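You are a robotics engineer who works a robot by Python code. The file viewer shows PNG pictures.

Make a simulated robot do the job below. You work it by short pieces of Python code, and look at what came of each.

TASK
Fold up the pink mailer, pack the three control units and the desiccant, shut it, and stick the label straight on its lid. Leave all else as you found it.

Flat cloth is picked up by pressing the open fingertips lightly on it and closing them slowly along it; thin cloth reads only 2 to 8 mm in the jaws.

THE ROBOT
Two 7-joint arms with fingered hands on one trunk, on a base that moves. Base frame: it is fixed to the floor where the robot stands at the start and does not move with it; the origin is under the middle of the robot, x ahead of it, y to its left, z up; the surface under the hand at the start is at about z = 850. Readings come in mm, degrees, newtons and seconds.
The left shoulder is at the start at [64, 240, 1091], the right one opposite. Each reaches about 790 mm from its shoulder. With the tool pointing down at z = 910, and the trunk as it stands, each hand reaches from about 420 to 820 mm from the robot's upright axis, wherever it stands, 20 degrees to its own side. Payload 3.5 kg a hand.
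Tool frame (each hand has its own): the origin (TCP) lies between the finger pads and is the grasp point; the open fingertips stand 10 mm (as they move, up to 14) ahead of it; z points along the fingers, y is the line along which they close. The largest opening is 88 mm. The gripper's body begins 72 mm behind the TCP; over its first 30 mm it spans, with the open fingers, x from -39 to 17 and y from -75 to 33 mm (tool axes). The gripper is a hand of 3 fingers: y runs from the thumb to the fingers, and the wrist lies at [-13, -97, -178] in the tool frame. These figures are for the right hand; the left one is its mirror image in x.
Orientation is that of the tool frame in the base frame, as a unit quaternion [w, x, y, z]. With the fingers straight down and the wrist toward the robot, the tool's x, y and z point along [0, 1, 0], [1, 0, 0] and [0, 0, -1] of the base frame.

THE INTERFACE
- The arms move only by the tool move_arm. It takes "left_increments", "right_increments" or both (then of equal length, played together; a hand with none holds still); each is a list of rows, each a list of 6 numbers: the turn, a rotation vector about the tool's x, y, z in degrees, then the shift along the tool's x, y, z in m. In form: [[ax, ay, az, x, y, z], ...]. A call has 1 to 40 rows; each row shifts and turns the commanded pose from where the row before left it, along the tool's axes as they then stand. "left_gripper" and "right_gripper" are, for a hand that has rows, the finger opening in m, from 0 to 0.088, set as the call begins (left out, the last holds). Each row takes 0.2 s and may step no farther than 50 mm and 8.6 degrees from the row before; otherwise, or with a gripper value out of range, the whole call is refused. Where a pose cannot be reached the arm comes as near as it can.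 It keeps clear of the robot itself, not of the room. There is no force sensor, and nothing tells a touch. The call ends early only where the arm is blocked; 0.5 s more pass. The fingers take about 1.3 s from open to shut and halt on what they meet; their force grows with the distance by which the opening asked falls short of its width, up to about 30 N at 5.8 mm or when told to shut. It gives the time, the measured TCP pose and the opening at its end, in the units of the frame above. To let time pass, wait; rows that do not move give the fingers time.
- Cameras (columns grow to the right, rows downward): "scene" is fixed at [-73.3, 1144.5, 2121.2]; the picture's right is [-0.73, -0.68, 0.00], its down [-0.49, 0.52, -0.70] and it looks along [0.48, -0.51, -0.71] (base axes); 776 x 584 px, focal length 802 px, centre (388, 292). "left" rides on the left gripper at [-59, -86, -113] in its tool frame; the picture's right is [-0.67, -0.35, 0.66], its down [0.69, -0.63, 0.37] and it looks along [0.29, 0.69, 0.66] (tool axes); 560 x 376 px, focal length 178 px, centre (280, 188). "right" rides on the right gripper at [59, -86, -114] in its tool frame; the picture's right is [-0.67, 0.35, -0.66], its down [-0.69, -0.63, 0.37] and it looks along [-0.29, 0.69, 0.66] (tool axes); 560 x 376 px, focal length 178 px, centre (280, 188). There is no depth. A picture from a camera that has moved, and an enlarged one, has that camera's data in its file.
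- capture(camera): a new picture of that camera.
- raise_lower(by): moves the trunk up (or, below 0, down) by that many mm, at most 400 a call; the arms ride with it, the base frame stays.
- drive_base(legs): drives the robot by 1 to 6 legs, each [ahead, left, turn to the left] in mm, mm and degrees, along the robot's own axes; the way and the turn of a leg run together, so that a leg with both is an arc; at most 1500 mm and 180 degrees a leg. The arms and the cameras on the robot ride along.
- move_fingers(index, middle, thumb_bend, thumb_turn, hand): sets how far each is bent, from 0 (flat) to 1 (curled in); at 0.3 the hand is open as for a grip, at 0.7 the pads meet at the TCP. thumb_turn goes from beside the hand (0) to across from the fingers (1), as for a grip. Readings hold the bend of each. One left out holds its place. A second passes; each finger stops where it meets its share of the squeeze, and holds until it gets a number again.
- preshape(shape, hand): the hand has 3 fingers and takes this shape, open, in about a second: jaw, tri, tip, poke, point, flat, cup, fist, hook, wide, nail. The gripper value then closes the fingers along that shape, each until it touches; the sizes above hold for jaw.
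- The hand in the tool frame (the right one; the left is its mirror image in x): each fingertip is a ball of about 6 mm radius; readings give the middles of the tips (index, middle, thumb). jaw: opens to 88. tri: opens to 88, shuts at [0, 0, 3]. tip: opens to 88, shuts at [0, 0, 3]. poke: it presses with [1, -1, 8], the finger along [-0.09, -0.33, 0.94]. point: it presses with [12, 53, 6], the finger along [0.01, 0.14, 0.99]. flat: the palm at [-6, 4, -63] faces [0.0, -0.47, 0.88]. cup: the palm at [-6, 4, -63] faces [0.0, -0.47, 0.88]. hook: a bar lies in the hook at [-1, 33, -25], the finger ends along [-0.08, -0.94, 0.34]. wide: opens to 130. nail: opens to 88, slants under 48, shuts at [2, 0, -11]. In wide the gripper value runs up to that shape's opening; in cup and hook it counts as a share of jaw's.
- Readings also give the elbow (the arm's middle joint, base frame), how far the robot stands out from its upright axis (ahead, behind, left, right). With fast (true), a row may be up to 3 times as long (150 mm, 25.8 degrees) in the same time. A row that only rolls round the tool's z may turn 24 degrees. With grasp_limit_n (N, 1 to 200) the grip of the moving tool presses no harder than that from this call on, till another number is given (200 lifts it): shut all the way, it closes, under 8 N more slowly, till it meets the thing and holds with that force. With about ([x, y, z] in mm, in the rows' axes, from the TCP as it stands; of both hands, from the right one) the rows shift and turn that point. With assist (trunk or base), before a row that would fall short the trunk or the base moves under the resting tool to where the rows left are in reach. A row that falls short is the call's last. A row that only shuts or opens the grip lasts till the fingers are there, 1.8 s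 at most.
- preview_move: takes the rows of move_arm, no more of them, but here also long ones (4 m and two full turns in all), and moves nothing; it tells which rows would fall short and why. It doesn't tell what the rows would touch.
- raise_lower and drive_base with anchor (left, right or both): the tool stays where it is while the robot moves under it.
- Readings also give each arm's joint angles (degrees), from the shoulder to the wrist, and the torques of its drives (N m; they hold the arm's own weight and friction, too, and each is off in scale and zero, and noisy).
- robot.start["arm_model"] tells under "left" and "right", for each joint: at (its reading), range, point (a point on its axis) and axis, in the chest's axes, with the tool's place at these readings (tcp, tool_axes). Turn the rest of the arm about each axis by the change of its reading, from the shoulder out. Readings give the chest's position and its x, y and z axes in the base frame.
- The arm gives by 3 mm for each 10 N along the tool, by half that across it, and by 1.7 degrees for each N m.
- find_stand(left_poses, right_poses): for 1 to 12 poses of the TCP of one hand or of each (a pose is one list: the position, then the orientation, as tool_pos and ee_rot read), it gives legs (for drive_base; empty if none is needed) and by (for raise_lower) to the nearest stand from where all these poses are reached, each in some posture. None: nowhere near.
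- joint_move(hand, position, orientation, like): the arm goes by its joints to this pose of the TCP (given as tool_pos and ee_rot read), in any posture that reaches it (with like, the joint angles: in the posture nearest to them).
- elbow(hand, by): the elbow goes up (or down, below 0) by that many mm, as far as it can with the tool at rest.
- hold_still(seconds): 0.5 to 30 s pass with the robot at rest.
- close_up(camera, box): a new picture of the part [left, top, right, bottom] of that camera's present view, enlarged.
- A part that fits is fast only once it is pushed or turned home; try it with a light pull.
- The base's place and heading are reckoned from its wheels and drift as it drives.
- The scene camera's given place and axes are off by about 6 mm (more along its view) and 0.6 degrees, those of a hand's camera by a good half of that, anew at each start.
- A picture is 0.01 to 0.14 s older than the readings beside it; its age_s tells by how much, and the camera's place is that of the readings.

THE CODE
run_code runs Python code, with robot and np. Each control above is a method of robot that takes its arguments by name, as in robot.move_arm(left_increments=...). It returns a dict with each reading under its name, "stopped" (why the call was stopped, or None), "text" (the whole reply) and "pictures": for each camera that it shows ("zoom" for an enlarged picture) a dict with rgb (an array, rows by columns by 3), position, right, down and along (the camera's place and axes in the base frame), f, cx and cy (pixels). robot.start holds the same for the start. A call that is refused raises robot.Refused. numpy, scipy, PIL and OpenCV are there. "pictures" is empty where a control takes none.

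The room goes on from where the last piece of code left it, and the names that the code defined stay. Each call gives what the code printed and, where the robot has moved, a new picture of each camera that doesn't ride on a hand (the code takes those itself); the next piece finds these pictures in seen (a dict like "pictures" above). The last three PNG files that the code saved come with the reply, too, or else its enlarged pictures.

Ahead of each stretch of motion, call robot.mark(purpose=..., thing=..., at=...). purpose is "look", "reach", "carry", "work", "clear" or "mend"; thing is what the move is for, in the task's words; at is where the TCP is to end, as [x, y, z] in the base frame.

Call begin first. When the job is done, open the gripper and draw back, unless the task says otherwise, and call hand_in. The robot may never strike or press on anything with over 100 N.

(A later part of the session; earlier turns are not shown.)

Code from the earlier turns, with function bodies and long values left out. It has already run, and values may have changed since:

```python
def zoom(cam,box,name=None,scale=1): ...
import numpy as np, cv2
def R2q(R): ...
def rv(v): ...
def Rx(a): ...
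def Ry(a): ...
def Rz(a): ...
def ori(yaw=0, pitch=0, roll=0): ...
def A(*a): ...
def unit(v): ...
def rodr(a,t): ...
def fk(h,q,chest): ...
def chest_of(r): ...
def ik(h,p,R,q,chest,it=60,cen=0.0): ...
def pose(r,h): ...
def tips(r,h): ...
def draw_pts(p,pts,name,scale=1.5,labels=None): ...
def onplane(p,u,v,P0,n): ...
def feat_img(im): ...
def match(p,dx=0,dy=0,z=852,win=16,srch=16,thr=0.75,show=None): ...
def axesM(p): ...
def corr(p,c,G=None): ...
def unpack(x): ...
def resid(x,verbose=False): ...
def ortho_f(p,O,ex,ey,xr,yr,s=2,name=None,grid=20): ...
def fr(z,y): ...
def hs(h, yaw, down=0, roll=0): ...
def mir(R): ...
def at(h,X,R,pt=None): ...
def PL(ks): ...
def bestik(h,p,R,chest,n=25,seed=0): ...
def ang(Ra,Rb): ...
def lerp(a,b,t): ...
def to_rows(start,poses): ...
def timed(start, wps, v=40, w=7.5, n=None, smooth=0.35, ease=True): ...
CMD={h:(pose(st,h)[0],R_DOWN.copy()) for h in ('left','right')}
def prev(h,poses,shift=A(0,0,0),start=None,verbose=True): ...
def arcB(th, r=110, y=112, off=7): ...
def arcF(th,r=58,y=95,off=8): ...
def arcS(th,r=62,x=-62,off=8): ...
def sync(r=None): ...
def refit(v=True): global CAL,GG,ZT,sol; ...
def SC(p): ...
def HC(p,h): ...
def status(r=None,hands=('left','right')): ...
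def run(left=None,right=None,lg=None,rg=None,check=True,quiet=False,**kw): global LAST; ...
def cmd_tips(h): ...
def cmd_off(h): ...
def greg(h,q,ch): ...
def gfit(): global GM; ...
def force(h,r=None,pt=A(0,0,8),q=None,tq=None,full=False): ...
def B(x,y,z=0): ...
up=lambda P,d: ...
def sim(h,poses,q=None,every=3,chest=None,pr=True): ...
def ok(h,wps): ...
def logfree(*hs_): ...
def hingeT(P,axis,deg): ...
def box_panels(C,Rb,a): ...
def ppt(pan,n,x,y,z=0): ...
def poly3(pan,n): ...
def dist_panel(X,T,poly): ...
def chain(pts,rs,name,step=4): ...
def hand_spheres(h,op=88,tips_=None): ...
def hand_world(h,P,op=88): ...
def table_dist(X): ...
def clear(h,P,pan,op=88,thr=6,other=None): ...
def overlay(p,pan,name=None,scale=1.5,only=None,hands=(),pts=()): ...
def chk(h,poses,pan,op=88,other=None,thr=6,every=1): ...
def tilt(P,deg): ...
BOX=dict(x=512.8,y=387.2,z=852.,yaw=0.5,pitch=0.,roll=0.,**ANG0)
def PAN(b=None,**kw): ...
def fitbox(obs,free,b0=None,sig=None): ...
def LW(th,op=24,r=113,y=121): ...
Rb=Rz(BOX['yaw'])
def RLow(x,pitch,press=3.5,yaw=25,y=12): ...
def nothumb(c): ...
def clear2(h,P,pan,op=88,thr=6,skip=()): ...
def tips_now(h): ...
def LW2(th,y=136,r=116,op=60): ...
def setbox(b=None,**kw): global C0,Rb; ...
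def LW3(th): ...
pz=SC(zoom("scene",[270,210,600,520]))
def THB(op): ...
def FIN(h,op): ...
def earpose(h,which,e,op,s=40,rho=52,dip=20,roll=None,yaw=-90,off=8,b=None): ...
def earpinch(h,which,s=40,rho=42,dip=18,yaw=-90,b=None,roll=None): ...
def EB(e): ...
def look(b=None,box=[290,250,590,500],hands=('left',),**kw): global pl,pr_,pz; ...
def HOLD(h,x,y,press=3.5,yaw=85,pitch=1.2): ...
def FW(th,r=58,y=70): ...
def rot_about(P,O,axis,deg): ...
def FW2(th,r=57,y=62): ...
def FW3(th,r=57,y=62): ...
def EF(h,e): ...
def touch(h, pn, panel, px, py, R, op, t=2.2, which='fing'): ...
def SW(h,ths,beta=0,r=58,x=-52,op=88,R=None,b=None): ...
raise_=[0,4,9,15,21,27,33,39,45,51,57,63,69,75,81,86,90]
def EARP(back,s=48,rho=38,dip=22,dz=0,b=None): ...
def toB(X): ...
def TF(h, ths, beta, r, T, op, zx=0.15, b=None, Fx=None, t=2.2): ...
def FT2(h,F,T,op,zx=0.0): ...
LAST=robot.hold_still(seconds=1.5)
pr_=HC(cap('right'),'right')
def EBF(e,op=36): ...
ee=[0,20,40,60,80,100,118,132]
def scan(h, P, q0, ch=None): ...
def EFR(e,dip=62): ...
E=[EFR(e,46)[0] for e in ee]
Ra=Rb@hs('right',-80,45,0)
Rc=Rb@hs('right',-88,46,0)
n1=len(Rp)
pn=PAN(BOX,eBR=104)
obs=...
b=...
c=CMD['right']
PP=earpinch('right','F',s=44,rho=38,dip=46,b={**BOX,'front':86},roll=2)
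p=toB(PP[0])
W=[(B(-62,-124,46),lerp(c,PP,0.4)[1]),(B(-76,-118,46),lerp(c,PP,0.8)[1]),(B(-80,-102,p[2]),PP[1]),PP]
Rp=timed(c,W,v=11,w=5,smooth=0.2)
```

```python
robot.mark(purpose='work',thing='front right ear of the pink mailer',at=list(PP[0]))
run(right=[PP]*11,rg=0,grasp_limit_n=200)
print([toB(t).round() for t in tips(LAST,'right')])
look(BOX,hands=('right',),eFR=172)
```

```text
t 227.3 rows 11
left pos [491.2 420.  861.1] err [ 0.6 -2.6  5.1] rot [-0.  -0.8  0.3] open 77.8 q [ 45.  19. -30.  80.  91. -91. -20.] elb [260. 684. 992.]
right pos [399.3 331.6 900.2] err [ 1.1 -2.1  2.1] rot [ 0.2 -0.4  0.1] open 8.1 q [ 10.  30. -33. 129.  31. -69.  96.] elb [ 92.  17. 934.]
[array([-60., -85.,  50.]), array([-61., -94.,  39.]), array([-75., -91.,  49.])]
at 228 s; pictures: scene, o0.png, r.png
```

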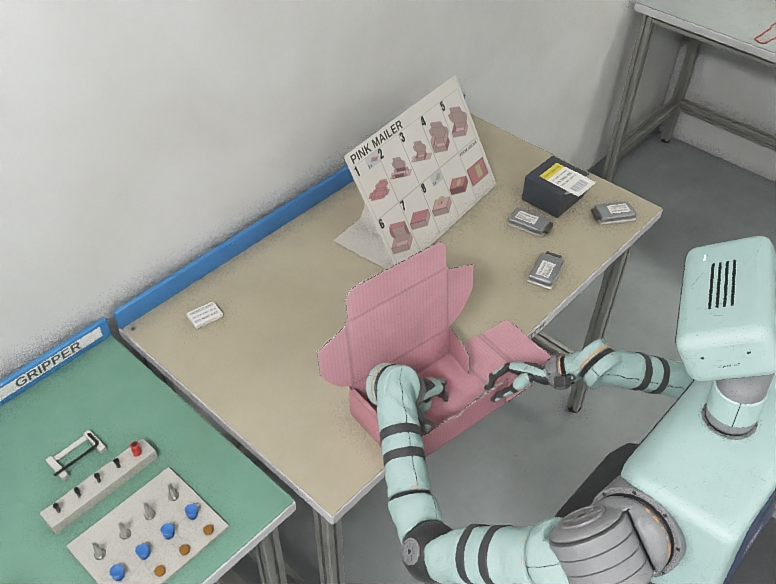

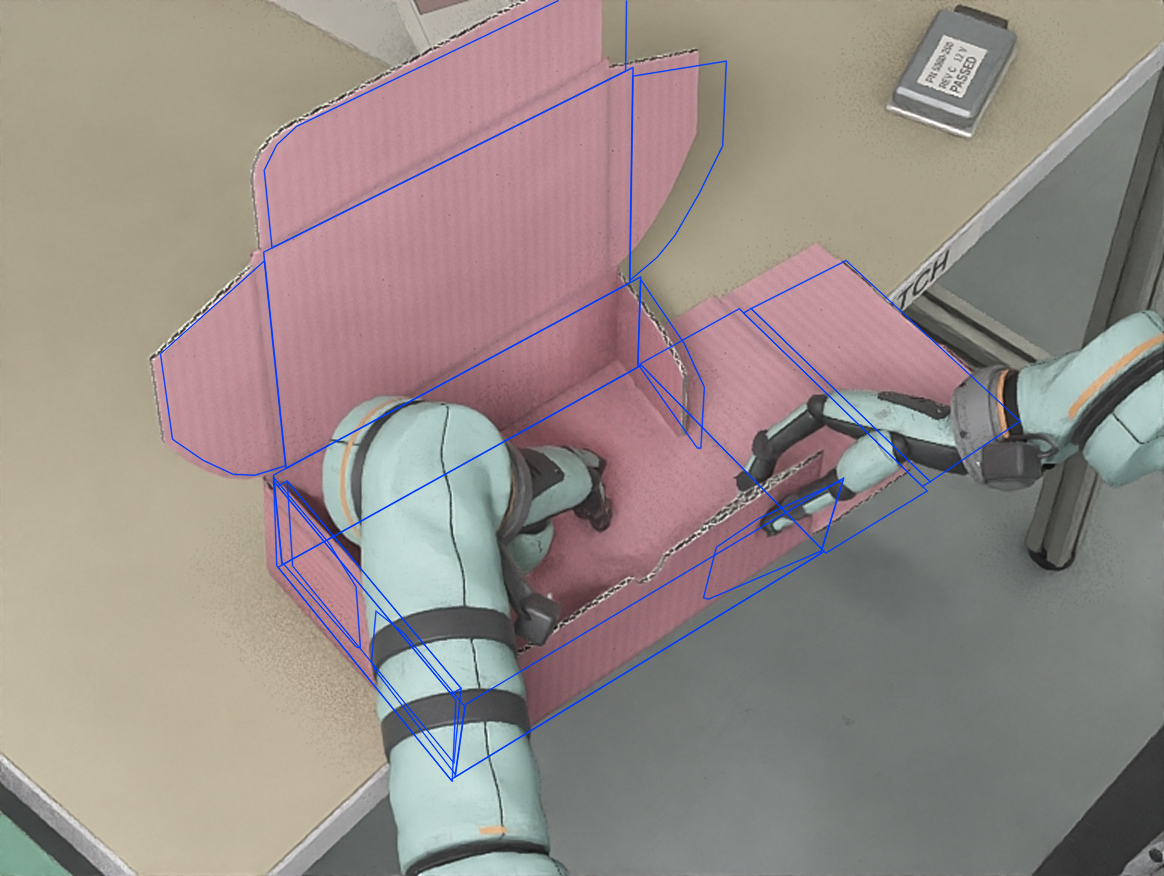

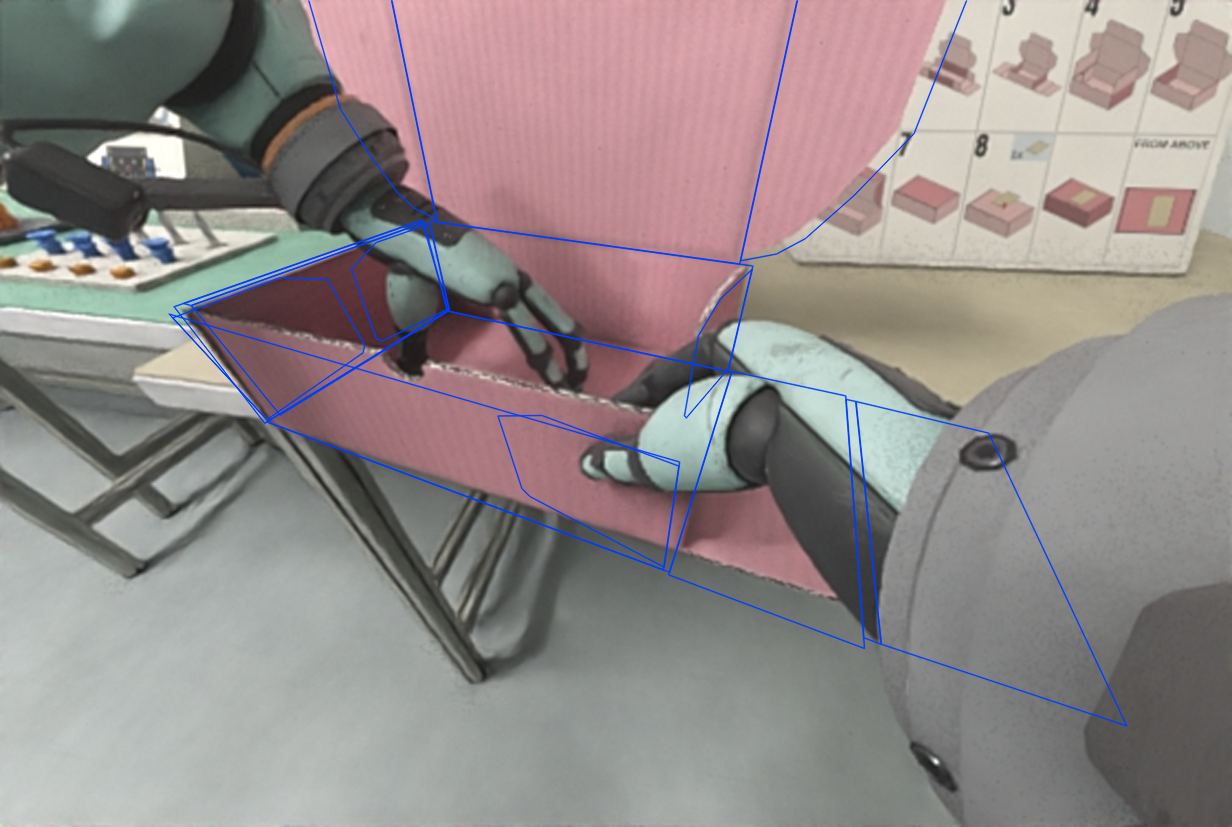

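```python
obs=[(pz,1.5,[('iR',76,-283,816,243),('lid',316,-117.3,604,59),('lid',316,117.3,254,252),('floor',81.7,128,270,574),('front',-156.5,-125.3,820,455),('back',156.5,-125.3,620,269),('eBR',139,-202.5,686,376),('eBR',88.5,-202.5,683,435),('floor',81.7,-128,619,358),('sR',83,-204,716,296),('floor',-81.7,-128,814,531)]),
     (pr_,2.2,[('floor',-81.7,-128,682,549),('front',-156.5,125.3,185,312)])]
b=fitbox(obs,['x','y','yaw','back','lid','front','eBR'],{**BOX,'yaw':-8,'front':92},sig={'back':3,'front':5})
setbox(b); overlay(pz,PAN(b),'o0.png')
print([toB(t).round() for t in tips(LAST,'right')],[toB(t).round() for t in tips(LAST,'left')])
print(raise_ if not isinstance(raise_[0],tuple) or not hasattr(raise_[0][0],'__len__') else len(raise_))
for yb in (-128,-204,-283,-450):
    # table edge in box frame
    xs=np.linspace(-100,100,201); w=np.array([B(x,yb,0) for x in xs]); i=np.abs(w[:,0]-(476-0.0148*(w[:,1]-392))).argmin(); print(yb,xs[i])
```

```text
{'x': 503.9, 'y': 405.2, 'yaw': -8.2, 'back': 85.5, 'lid': -1.8, 'front': 90.1, 'eBR': 101.9} res [ 0.2  0.6  0.7 -0.8 -2.1  1.9  0.3 -0.3  2.8 -1.1 -0.8 -0.5  0.1  0.1  0.3  1.1  0.7 -1.  -1.5  0.  -0.7  1.7  0.6  0.2 -0.1 -1. ]
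[array([-70., -83.,  50.]), array([-72., -92.,  39.]), array([-85., -88.,  49.])] [array([ -8., -36.,   8.]), array([  5., -34.,   8.]), array([-24.,  58.,   8.])]
[0, 4, 9, 15, 21, 27, 33, 39, 45, 51, 57, 63, 69, 75, 81, 86, 90]
-128 -8.0
-204 4.0
-283 17.0
-450 44.0
at 228 s; pictures: o0.png
```

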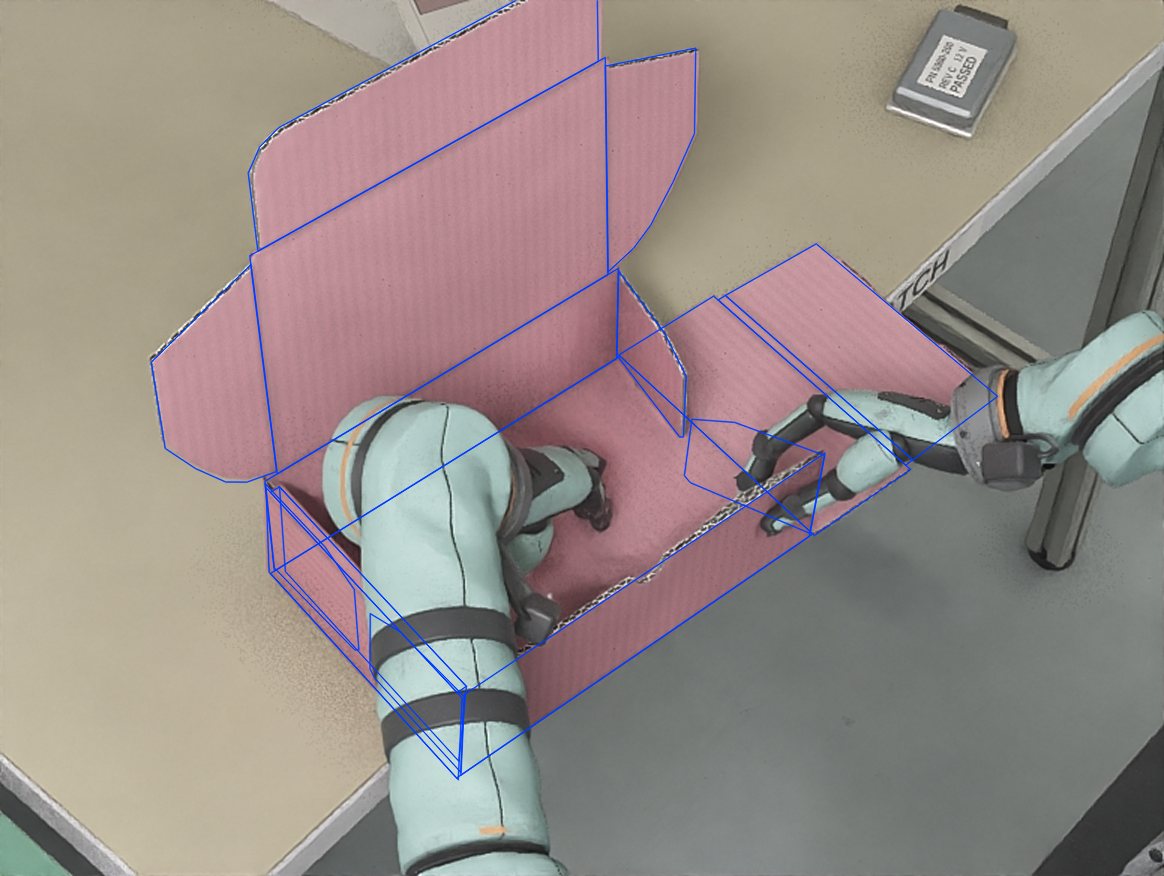

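```python
setbox(BOX,front=86,eFR=105)
def SR(ths,beta=0,r=58,x=-40,op=80):
    tot=ths+beta; R=Rb@hs('right',-90,np.interp(tot,[0,30,60,90,135,180,225,270],[4,12,28,42,60,78,88,90]),90)
    return SW('right',ths,beta,r=r,x=x,op=op,R=R)
c=CMD['right']; p=toB(c[0]); print(p.round())
U0=SR(0,r=56)[0]; Uin=up(U0,-9); Upre=(Uin[0]+Rb@A(0,-42,2),Uin[1])
W=[(B(p[0],p[1]-8,p[2]+5),c[1],8),(B(-92,-135,72),Rb@hs('right',-92,46,14),20),(B(-84,-225,72),Rb@hs('right',-94,38,52)),(B(-62,-312,22),Rb@hs('right',-92,20,80)),(Upre[0]+Rb@A(0,-6,16),Upre[1]),(Upre[0],Upre[1],20),(Uin[0],Uin[1],16)]
Rp=timed(c,W,v=32,w=7.8,smooth=0.25,ease=False); n1=len(Rp)
KS=[(0,0,56,-40),(8,0,57,-40),(20,0,58,-40),(35,1,60,-40),(50,3,61,-34),(65,5,62,-22),(78,8,63,-10),(88,12,63,-5),(90,22,63,-5)]
Rp+=timed(Rp[-1],[SR(*k)[0] for k in KS],v=22,w=7.5,smooth=0,ease=False); print(n1,len(Rp))
for i,P in enumerate(Rp[:n1]):
    cl=clear2('right',P,PAN(BOX),op=80,thr=8)
    if cl: print(i,toB(P[0]).round(),cl)
for k in KS:
    P,pn=SR(*k); print(k,toB(P[0]).round(),clear2('right',P,pn,op=80,thr=14))
_=sim('right',Rp,every=3)
```

```text
[-94. -86.  46.]
19 31
0 [-94. -93.  51.] ['eFR:idx1 2', 'eFR:mid1 -7']
1 [ -94. -108.   58.] ['eFR:idx1 -1', 'eFR:mid2 -7']
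2 [ -93. -125.   67.] ['eFR:idx2 -3', 'eFR:mid2 0']
3 [ -91. -143.   72.] ['eFR:idx2 7']
17 [ -42. -288.  -62.] ['iR:mid2 7']
18 [ -42. -273.  -63.] ['iR:mid1 3']
(0, 0, 56, -40) [ -42. -273.  -54.] ['iR:idx2 2', 'iR:mid1 -5']
(8, 0, 57, -40) [ -42. -275.  -34.] ['iR:idx2 2', 'iR:mid1 -4']
(20, 0, 58, -40) [ -42. -273.   -5.] ['iR:idx2 2', 'iR:mid1 -1']
(35, 1, 60, -40) [ -42. -264.   32.] ['iR:idx2 2', 'iR:mid2 1']
(50, 3, 61, -34) [ -36. -246.   66.] ['iR:idx2 2', 'iR:mid2 1']
(65, 5, 62, -22) [ -24. -219.   93.] ['iR:idx2 2', 'iR:mid2 1']
(78, 8, 63, -10) [ -12. -190.  110.] ['iR:idx2 2', 'iR:mid2 1']
(88, 12, 63, -5) [  -7. -163.  116.] ['iR:idx2 2', 'iR:mid2 1']
(90, 22, 63, -5) [  -7. -149.  117.] ['iR:idx2 1', 'iR:mid2 1']
0 [ 10.  31. -32. 129.  32. -70.  95.] elb [ 91.  11. 931.] 
3 [ 10.  52. -30. 129.  45. -41.  72.] elb [  93.  -77. 1000.] 
6 [ 29.  78. -62. 119.  45.  16.  43.] elb [ 137. -132. 1128.] 
9 [ 35.  77. -73.  98.  12.  58.  38.] elb [ 151. -127. 1127.] 
12 [ 32.  59. -68.  59. -17. 108.  17.] elb [ 172.  -83. 1048.] 
14 [ 35.  33. -54.  13. -66. 162. -22.] elb [213.  24. 978.] ERR 16
15 [ 35.  32. -61.  12. -58. 162. -25.] elb [210.  31. 972.] ERR 31
16 [ 36.  31. -73.  11. -46. 160. -25.] elb [210.  38. 969.] ERR 33
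17 [ 37.  29. -78.  11. -40. 158. -24.] elb [213.  45. 967.] ERR 31
18 [ 37.  28. -81.  11. -35. 156. -23.] elb [215.  52. 966.] ERR 29
19 [ 38.  29. -75.  11. -44. 160. -24.] elb [221.  50. 971.] ERR 19
20 [ 39.  29. -68.  11. -54. 162. -24.] elb [228.  47. 978.] ERR 7
21 [ 39.  39. -73.  30. -32. 139.  -8.] elb [220.   1. 998.] 
24 [ 45.  62. -81.  70.  -6.  97.  11.] elb [ 212.  -80. 1087.] 
27 [ 55.  69. -82.  85.  -1.  70.  29.] elb [ 224.  -92. 1142.] 
30 [ 69.  68. -87.  93.  -4.  46.  51.] elb [ 255.  -75. 1181.]
at 228 s; pictures: none, as the robot has not moved
```

```python
def SR(ths,beta=0,r=58,x=-40,op=80,y0=-48,d0=-4):
    tot=ths+beta
    R=Rb@hs('right',np.interp(tot,[0,45,90],[y0,-72,-90]),np.interp(tot,[0,30,90,135,180,225,270],[d0,6,42,60,78,88,90]),np.interp(tot,[0,20,90],[0,8,90]))
    return SW('right',ths,beta,r=r,x=x,op=op,R=R)
KS=[(0,0,56,-56),(8,0,57,-56),(20,0,58,-55),(35,1,60,-50),(50,3,61,-40),(65,5,62,-26),(78,8,63,-12),(88,12,63,-5),(90,22,63,-5)]
for y0,d0 in ((-48,-4),(-75,-2),(-95,0)):
    print(y0,d0)
    for k in (KS[0],KS[3],KS[5],KS[7]):
        P=SR(*k,y0=y0,d0=d0)[0]
        print('  ',k[0],[scan('right',P,q0)[2] for q0 in ([20,40,-20,100,130,-50,0],[20,40,-20,100,-60,-50,120])])
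```

```text
-48 -4
   0 [([-24, -14, 7, 102, 135, -32, -36], 922, 0), ([-23, -19, 13, 102, -73, 38, 133], 926, 0)]
   35 [([-20, 11, 3, 112, 130, -37, -34], 917, 0), ([-20, 8, 6, 112, -74, 40, 129], 913, 0)]
   65 [([2, 28, 3, 103, 134, -64, -43], 929, 0), ([3, 36, -4, 103, -68, 56, 99], 948, 0)]
   88 [([26, 33, -7, 90, 135, -85, -45], 972, 0), ([30, 46, -23, 90, -72, 69, 84], 1015, 0)]
-75 -2
   0 [([-18, 13, 3, 97, 138, -45, -12], 916, 0), ([-18, 21, -4, 97, -50, 39, 137], 926, 0)]
   35 [([-18, 15, 4, 109, 133, -42, -30], 917, 0), ([-18, 14, 5, 109, -71, 43, 128], 916, 0)]
   65 [([2, 28, 3, 103, 134, -64, -43], 929, 0), ([3, 36, -4, 103, -68, 56, 99], 948, 0)]
   88 [([26, 33, -7, 90, 135, -85, -45], 972, 0), ([30, 46, -23, 90, -72, 69, 84], 1015, 0)]
-95 0
   0 [([-9, 24, 3, 87, 144, -68, 1], 924, 0), ([-7, 42, -18, 87, -37, 53, 129], 967, 0)]
   35 [([-16, 17, 5, 107, 135, -47, -27], 918, 0), ([-16, 18, 4, 107, -68, 46, 127], 919, 0)]
   65 [([2, 28, 3, 103, 134, -64, -43], 929, 0), ([3, 36, -4, 103, -68, 56, 99], 948, 0)]
   88 [([26, 33, -7, 90, 135, -85, -45], 972, 0), ([30, 46, -23, 90, -72, 69, 84], 1015, 0)]
at 228 s; pictures: none, as the robot has not moved
```

```python
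def SR(ths,beta=0,r=58,x=-40,op=80):
    tot=ths+beta
    R=Rb@hs('right',np.interp(tot,[0,45,90],[-98,-94,-90]),np.interp(tot,[0,30,90,135,180,225,270],[2,12,42,60,78,88,90]),np.interp(tot,[0,10,90],[4,8,90]))
    return SW('right',ths,beta,r=r,x=x,op=op,R=R)
KS=[(0,0,56,-42),(8,0,57,-42),(20,0,58,-40),(35,1,60,-36),(50,3,61,-28),(65,5,62,-18),(78,8,63,-9),(88,12,63,-5),(90,22,63,-5)]
U0=SR(*KS[0])[0]; Uin=up(U0,-8); Upre=(Uin[0]+Rb@A(0,-40,2),Uin[1])
W=[(B(p[0],p[1]-8,p[2]+6),c[1],8),(B(-92,-135,72),Rb@hs('right',-102,44,2),22),(B(-86,-220,66),Rb@hs('right',-110,28,4)),(B(-86,-305,26),Rb@hs('right',-104,10,4)),(Upre[0]+Rb@A(0,-4,8),Upre[1],22),(Upre[0]+Rb@A(0,8,0),Upre[1],18),(Uin[0],Uin[1],16)]
Rp=timed(c,W,v=32,w=7.8,smooth=0.2,ease=False); n1=len(Rp)
Rp+=timed(Rp[-1],[SR(*k)[0] for k in KS],v=22,w=7.5,smooth=0,ease=False); print(n1,len(Rp))
for i,P in enumerate(Rp[:n1]):
    cl=clear2('right',P,PAN(BOX),op=80,thr=10)
    if cl: print(i,toB(P[0]).round(),cl)
for k in KS:
    P,pn=SR(*k); print(k,toB(P[0]).round(),clear2('right',P,pn,op=80,thr=14))
_=sim('right',Rp,every=3); print(ok('right',Rp))
```

```text
14 29
0 [-94. -93.  51.] ['eFR:idx1 3', 'eFR:mid1 -7']
1 [ -94. -108.   59.] ['eFR:idx1 -2', 'eFR:mid2 -7']
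2 [ -92. -127.   68.] ['eFR:idx2 -6', 'eFR:mid2 0']
12 [ -87. -291.  -23.] ['iR:idx2 7']
13 [ -87. -276.  -24.] ['iR:idx1 6']
(0, 0, 56, -42) [ -87. -276.  -16.] ['iR:idx1 -1', 'iR:mid1 14']
(8, 0, 57, -42) [ -87. -277.    1.] ['iR:idx1 0']
(20, 0, 58, -40) [ -83. -274.   22.] ['iR:idx2 1', 'iR:mid2 14']
(35, 1, 60, -36) [ -74. -264.   49.] ['iR:idx2 1', 'iR:mid2 11']
(50, 3, 61, -28) [ -57. -245.   74.] ['iR:idx2 1', 'iR:mid2 7']
(65, 5, 62, -18) [ -35. -218.   95.] ['iR:idx2 1', 'iR:mid2 3']
(78, 8, 63, -9) [ -14. -189.  110.] ['iR:idx2 1', 'iR:mid2 1']
(88, 12, 63, -5) [  -7. -163.  116.] ['iR:idx2 2', 'iR:mid2 1']
(90, 22, 63, -5) [  -7. -149.  117.] ['iR:idx2 1', 'iR:mid2 1']
0 [ 10.  30. -32. 129.  32. -70.  96.] elb [ 92.  12. 930.] 
3 [ 13.  56. -30. 125.  65. -40.  68.] elb [ 106.  -91. 1021.] 
6 [ -1.  50. -11. 105. 131. -51.   7.] elb [ 43. -80. 995.] 
9 [ -3.  23.  16.  84. 139. -87.  12.] elb [ 23.  22. 921.] 
12 [ -0.  11.  25.  78. 134. -95.  12.] elb [ 36.  78. 901.] 
15 [ -1.   7.  27.  88. 130. -95.  11.] elb [ 32.  98. 897.] 
18 [   3.    5.   30.   92.  133. -101.   -2.] elb [ 54. 107. 896.] 
21 [   9.    7.   28.   93.  133. -105.  -13.] elb [ 88. 101. 901.] 
24 [  17.   11.   22.   91.  133. -108.  -24.] elb [133.  86. 914.] 
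27 [  26.   15.   13.   90.  128. -109.  -31.] elb [181.  75. 937.] 
28 [  28.   17.    8.   92.  122. -107.  -28.] elb [192.  74. 944.] 
every row is in reach
at 230 s; pictures: scene
```

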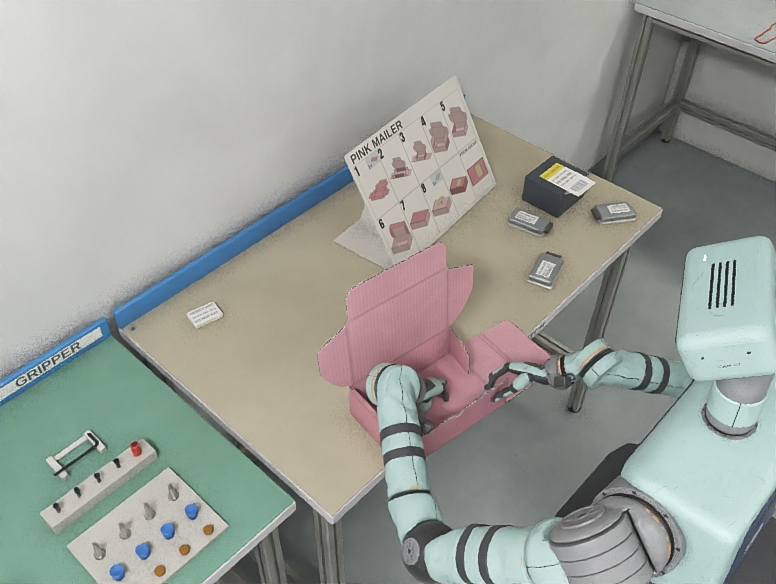

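```python
robot.mark(purpose='reach',thing='right side wall of the pink mailer',at=list(Uin[0]))
run(right=[c]+Rp[:n1],rg=80)
print(force('left'),force('right'))
look(BOX,hands=('right',))
```

```text
t 234.9 rows 15
left pos [490.3 419.8 860.7] err [-0.3 -2.8  4.7] rot [-0.3 -0.7 -0.2] open 77.7 q [ 44.  19. -30.  80.  91. -92. -21.] elb [260. 684. 992.]
right pos [379.3 145.1 827.6] err [1.2 0.3 0. ] rot [ 0.2 -0.  -0. ] open 80.1 q [ -4.  23.   6.  79. 145. -77.  -1.] elb [ 23.  29. 921.]
[ 0.8  0.  18.6] [1.2 0.4 0.2]
at 236 s; pictures: scene, o0.png, r.png
```

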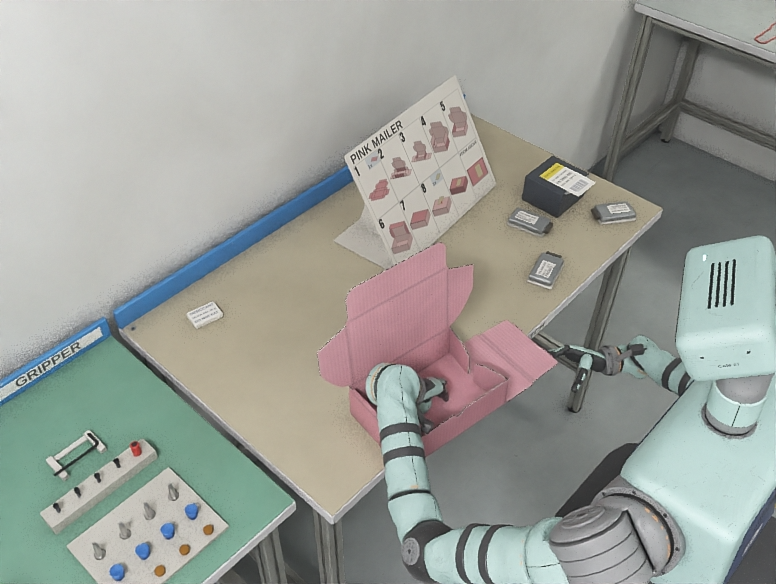

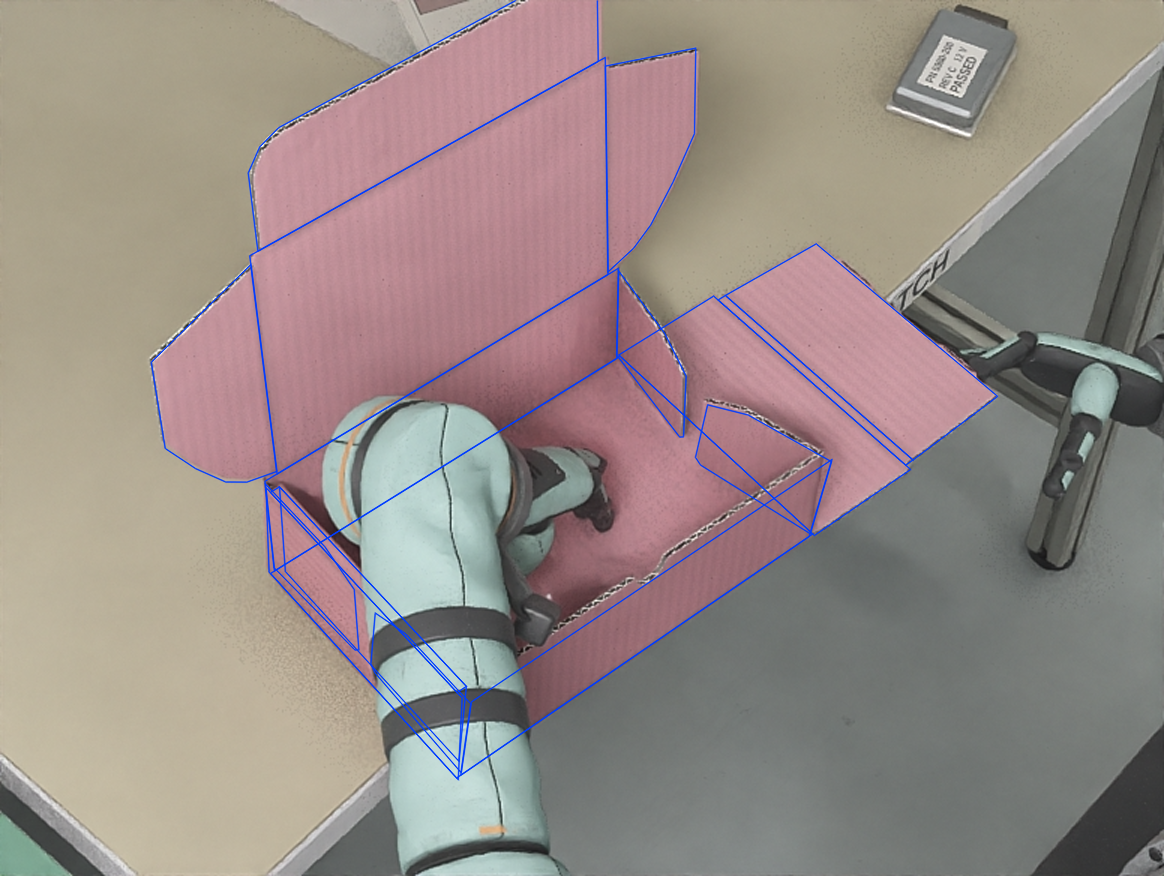

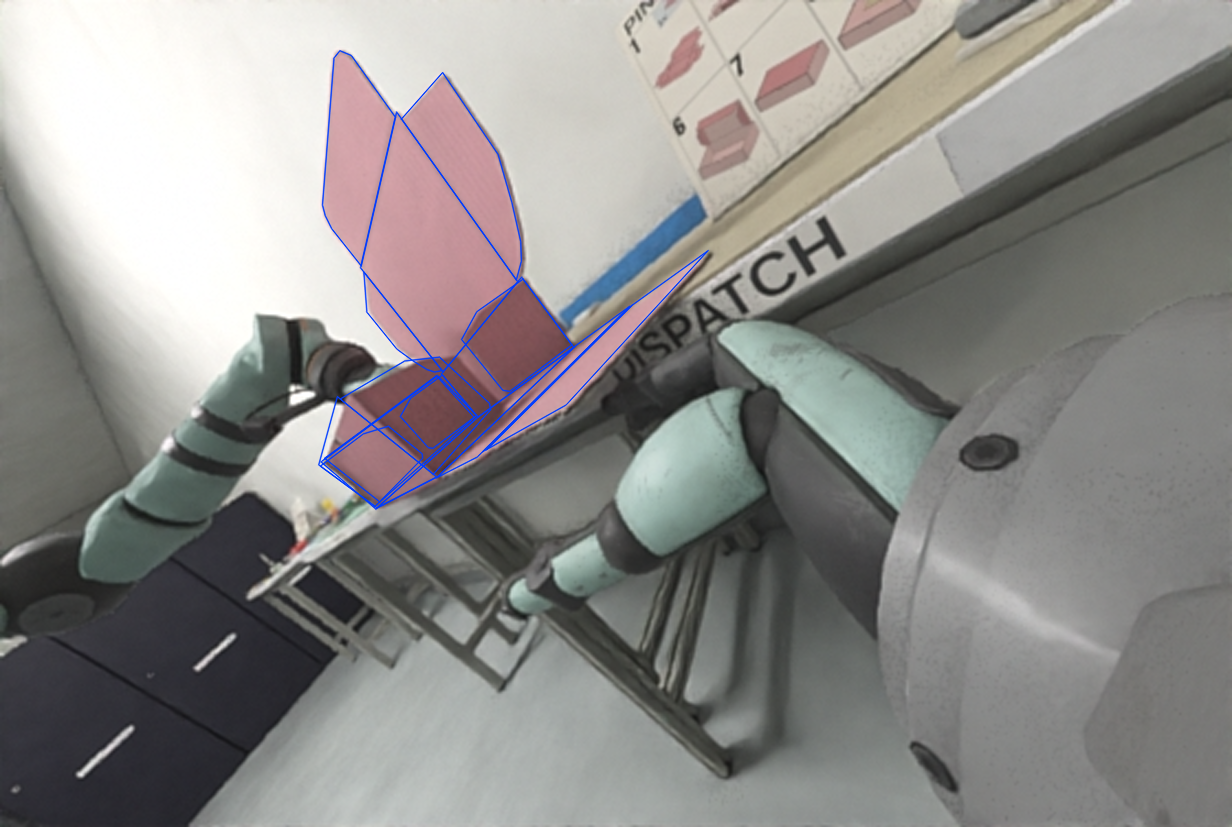

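```python
setbox(BOX,front=89,eFR=102)
K2=KS+[(90,34,63,-5),(89,46,62,-5),(89,57,61,-5)]
Rp=timed(CMD['right'],[SR(*k)[0] for k in K2],v=20,w=7.5,smooth=0,ease=False); print(len(Rp))
robot.mark(purpose='work',thing='right side wall of the pink mailer',at=list(Rp[-1][0]))
run(right=Rp)
print(force('left'),force('right'),[toB(t).round() for t in tips(LAST,'right')])
look(BOX,hands=('left','right'),sR=92,tR=25,iR=25)
```

```text
17
t 239.5 rows 17
left pos [490.3 419.9 860.7] err [-0.3 -2.7  4.7] rot [-0.3 -0.7 -0.2] open 77.7 q [ 44.  19. -30.  80.  91. -92. -20.] elb [260. 684. 992.]
right pos [481.6 283.1 958. ] err [ 2.4 -0.9  0.7] rot [ 0.4 -0.   0. ] open 78.4 q [ 32.  26.  -7.  95. 113. -96. -24.] elb [212.  40. 970.]
[ 1.5 -0.8 17.3] [ 1.1 -0.5  1.5] [array([ -9., -81., 124.]), array([  5., -83., 123.]), array([  -5., -165.,   83.])]
at 241 s; pictures: scene, o0.png, l.png, r.png
```

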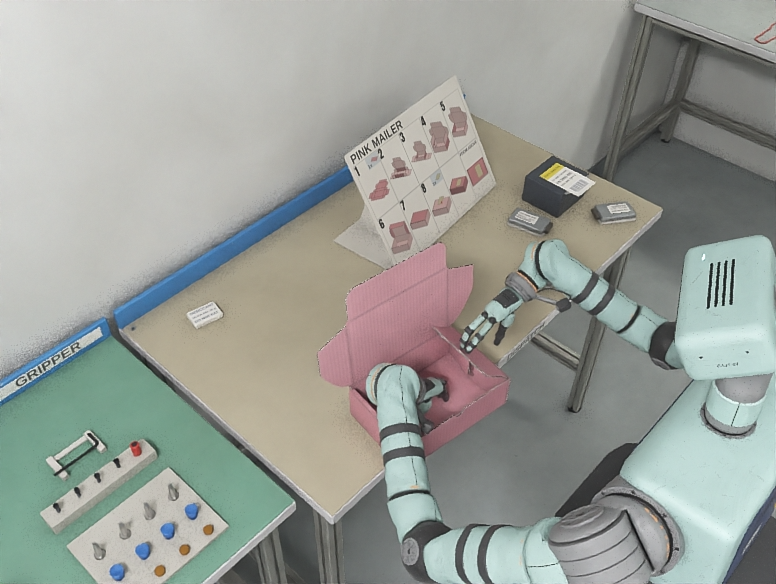

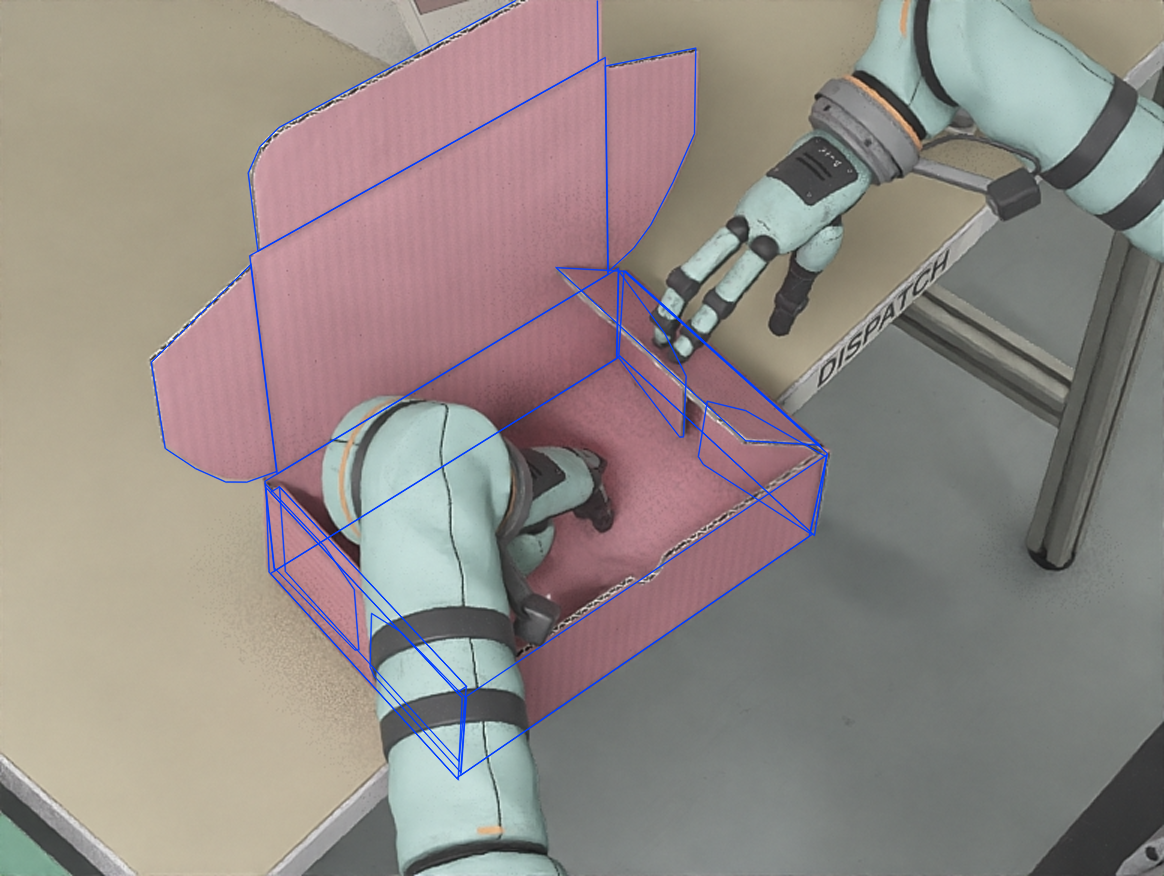

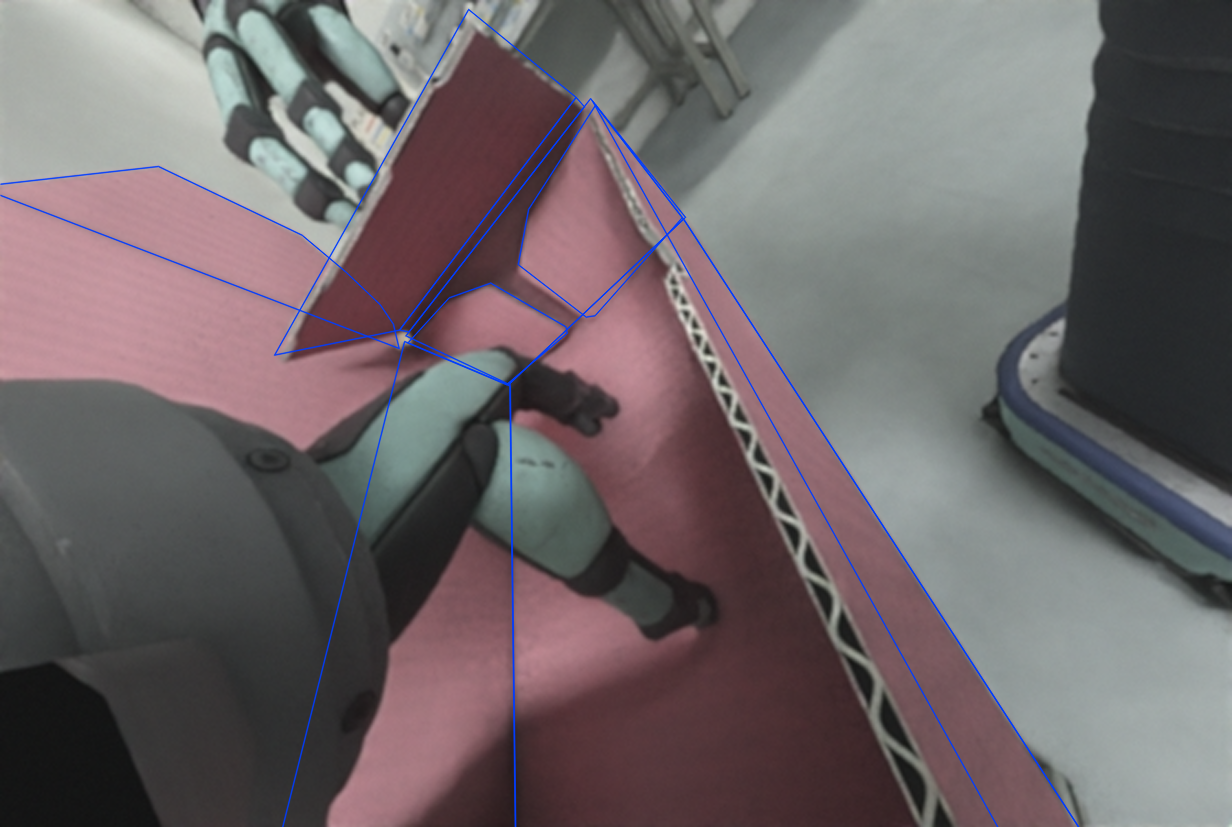

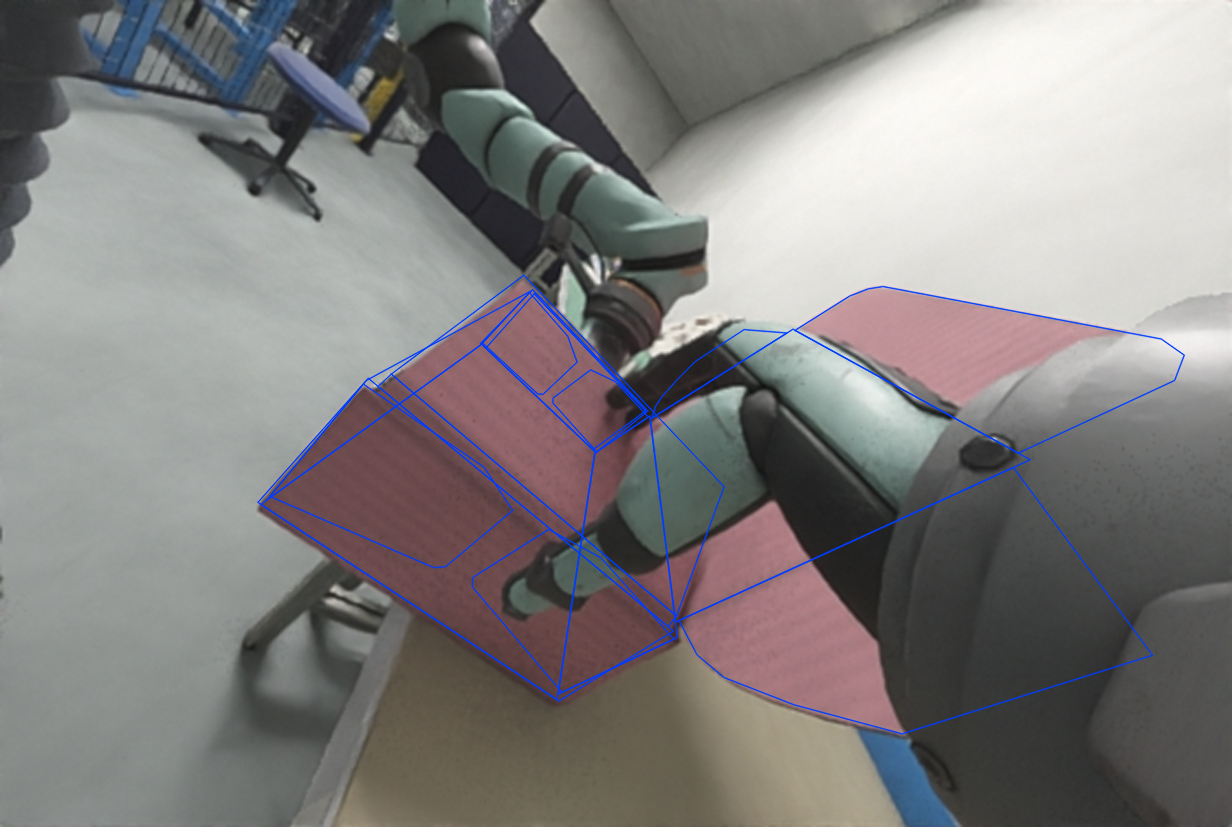

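```python
KK=[((-2,70,111),(-2,152,69)),((-2,63,96),(-2,146,55)),((-1,61,82),(-1,145,44)),((0,61,69),(0,148,37)),((0,63,58),(0,152,34))]
Ps=[FT2('right',F,T,79,0) for F,T in KK]
oth=hand_world('left',pose(LAST,'left'),80)
def dh(P,op,h='right',oth=None):
    X,r,nm=hand_world(h,P,op); return round((np.linalg.norm(X[:,None]-oth[0][None],axis=2)-r[:,None]-oth[1][None]).min())
Pf=at('right',B(2,-127,30),Rb@fr(A(0,0,-1),A(0,1,0)),A(0,0,3))
for P in Ps+[lerp(Ps[-1],Pf,0.5),Pf]: print(toB(P[0]).round(),dh(P,80,oth=oth),[c for c in clear2('right',P,PAN(BOX,sR=90,tR=55,iR=55),op=80,thr=8) if not c.startswith('iR')])
Rp=timed(CMD['right'],Ps,v=14,w=6,smooth=0,ease=False); print(len(Rp))
robot.mark(purpose='work',thing='right side wall of the pink mailer',at=list(Pf[0]))
run(right=Rp)
print(force('left'),force('right'),[toB(t).round() for t in tips(LAST,'right')])
look(BOX,hands=('left',),sR=90,tR=56,iR=56)
```

```text
[  -4. -112.   93.] 50 []
[  -4. -105.   79.] 37 []
[  -3. -104.   66.] 28 []
[  -2. -105.   56.] 21 []
[  -2. -108.   49.] 17 []
[   0. -117.   41.] 23 []
[   2. -127.   33.] 28 []
5
t 242.4 rows 5
left pos [490.3 420.1 860.8] err [-0.3 -2.5  4.8] rot [-0.3 -0.8 -0.2] open 77.6 q [ 44.  19. -30.  80.  91. -92. -20.] elb [260. 684. 992.]
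right pos [488.2 298.8 902. ] err [ 1.8 -0.   0.7] rot [ 0.6 -0.1  0.2] open 79.5 q [ 34.  24. -14.  90. 103. -95. -25.] elb [221.  56. 966.]
[ 2.3  0.  18.2] [-0.9  1.   4.7] [array([ -5., -61.,  59.]), array([  8., -62.,  60.]), array([  -1., -152.,   35.])]
at 243 s; pictures: scene, o0.png, l.png
```

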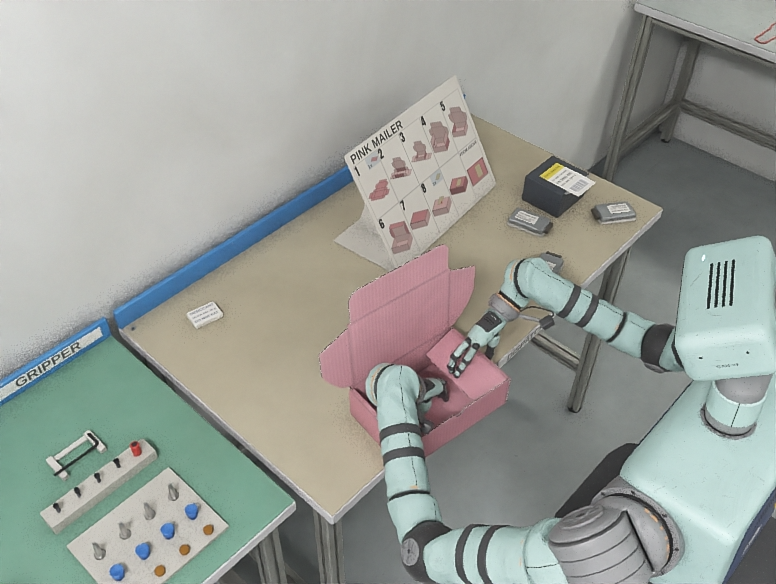

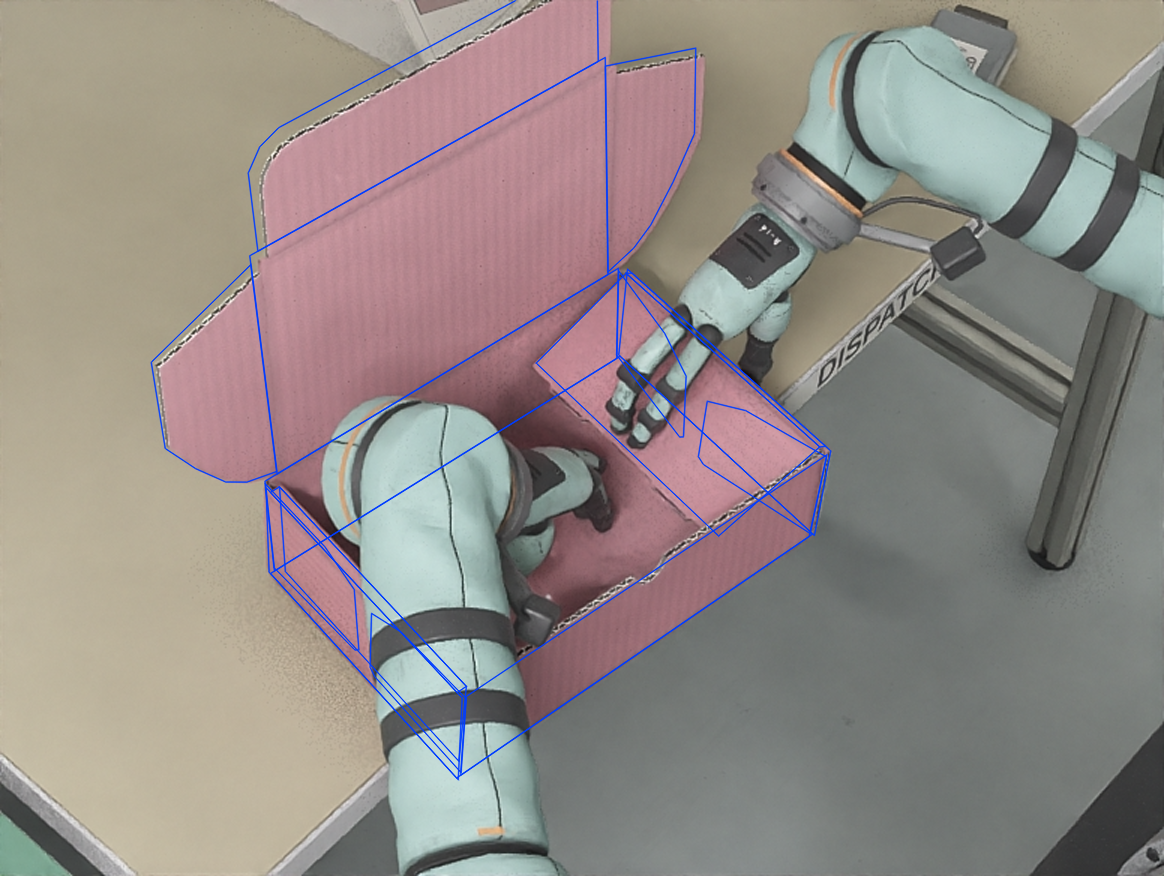

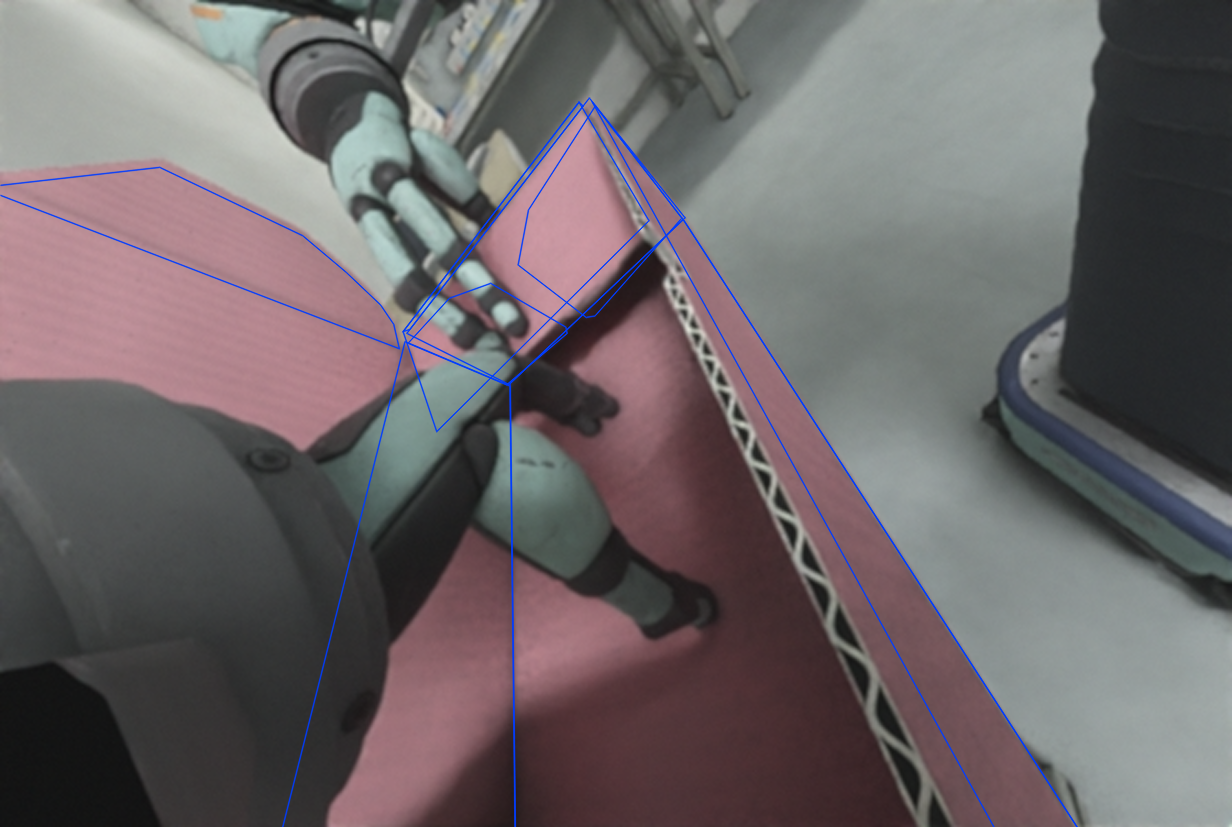

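```python
Pf=at('right',B(4,-131,29),Rb@fr(A(0,0,-1),A(0,1,0)),A(0,0,3)); c=CMD['right']
Rp=[lerp(c,Pf,t) for t in (0.14,0.3,0.46,0.62,0.76,0.86,0.92,0.96,1)]+[Pf]*7
run(right=Rp,rg=0,grasp_limit_n=200)
print(force('left'),force('right'),[toB(t).round() for t in tips(LAST,'right')],LAST['right_bend'])
look(BOX,hands=(),sR=90,tR=90,iR=90,eFR=90,eBR=90)
z=zoom('left',[170,40,340,200],'z1.png',1.5)
```

```text
t 248.7 rows 16
left pos [490.5 420.3 860.8] err [-0.1 -2.3  4.8] rot [-0.3 -0.8 -0.1] open 77.6 q [ 44.  19. -30.  81.  91. -92. -20.] elb [260. 682. 992.]
right pos [490.2 275.7 883.7] err [ 1.2  0.7 -0.3] rot [0.2 0.1 0.2] open 53.9 q [  39.   27.  -20.   89.   98. -103.  -15.] elb [243.  52. 989.]
[ 1.8 -0.6 17.9] [-0.4  2.9  0.7] [array([ -0., -87.,  28.]), array([ 14., -83.,  29.]), array([   5., -141.,   31.])] [0.34, 0.33, 0.63, 1.0]
at 250 s; pictures: scene, o0.png, z1.png
```

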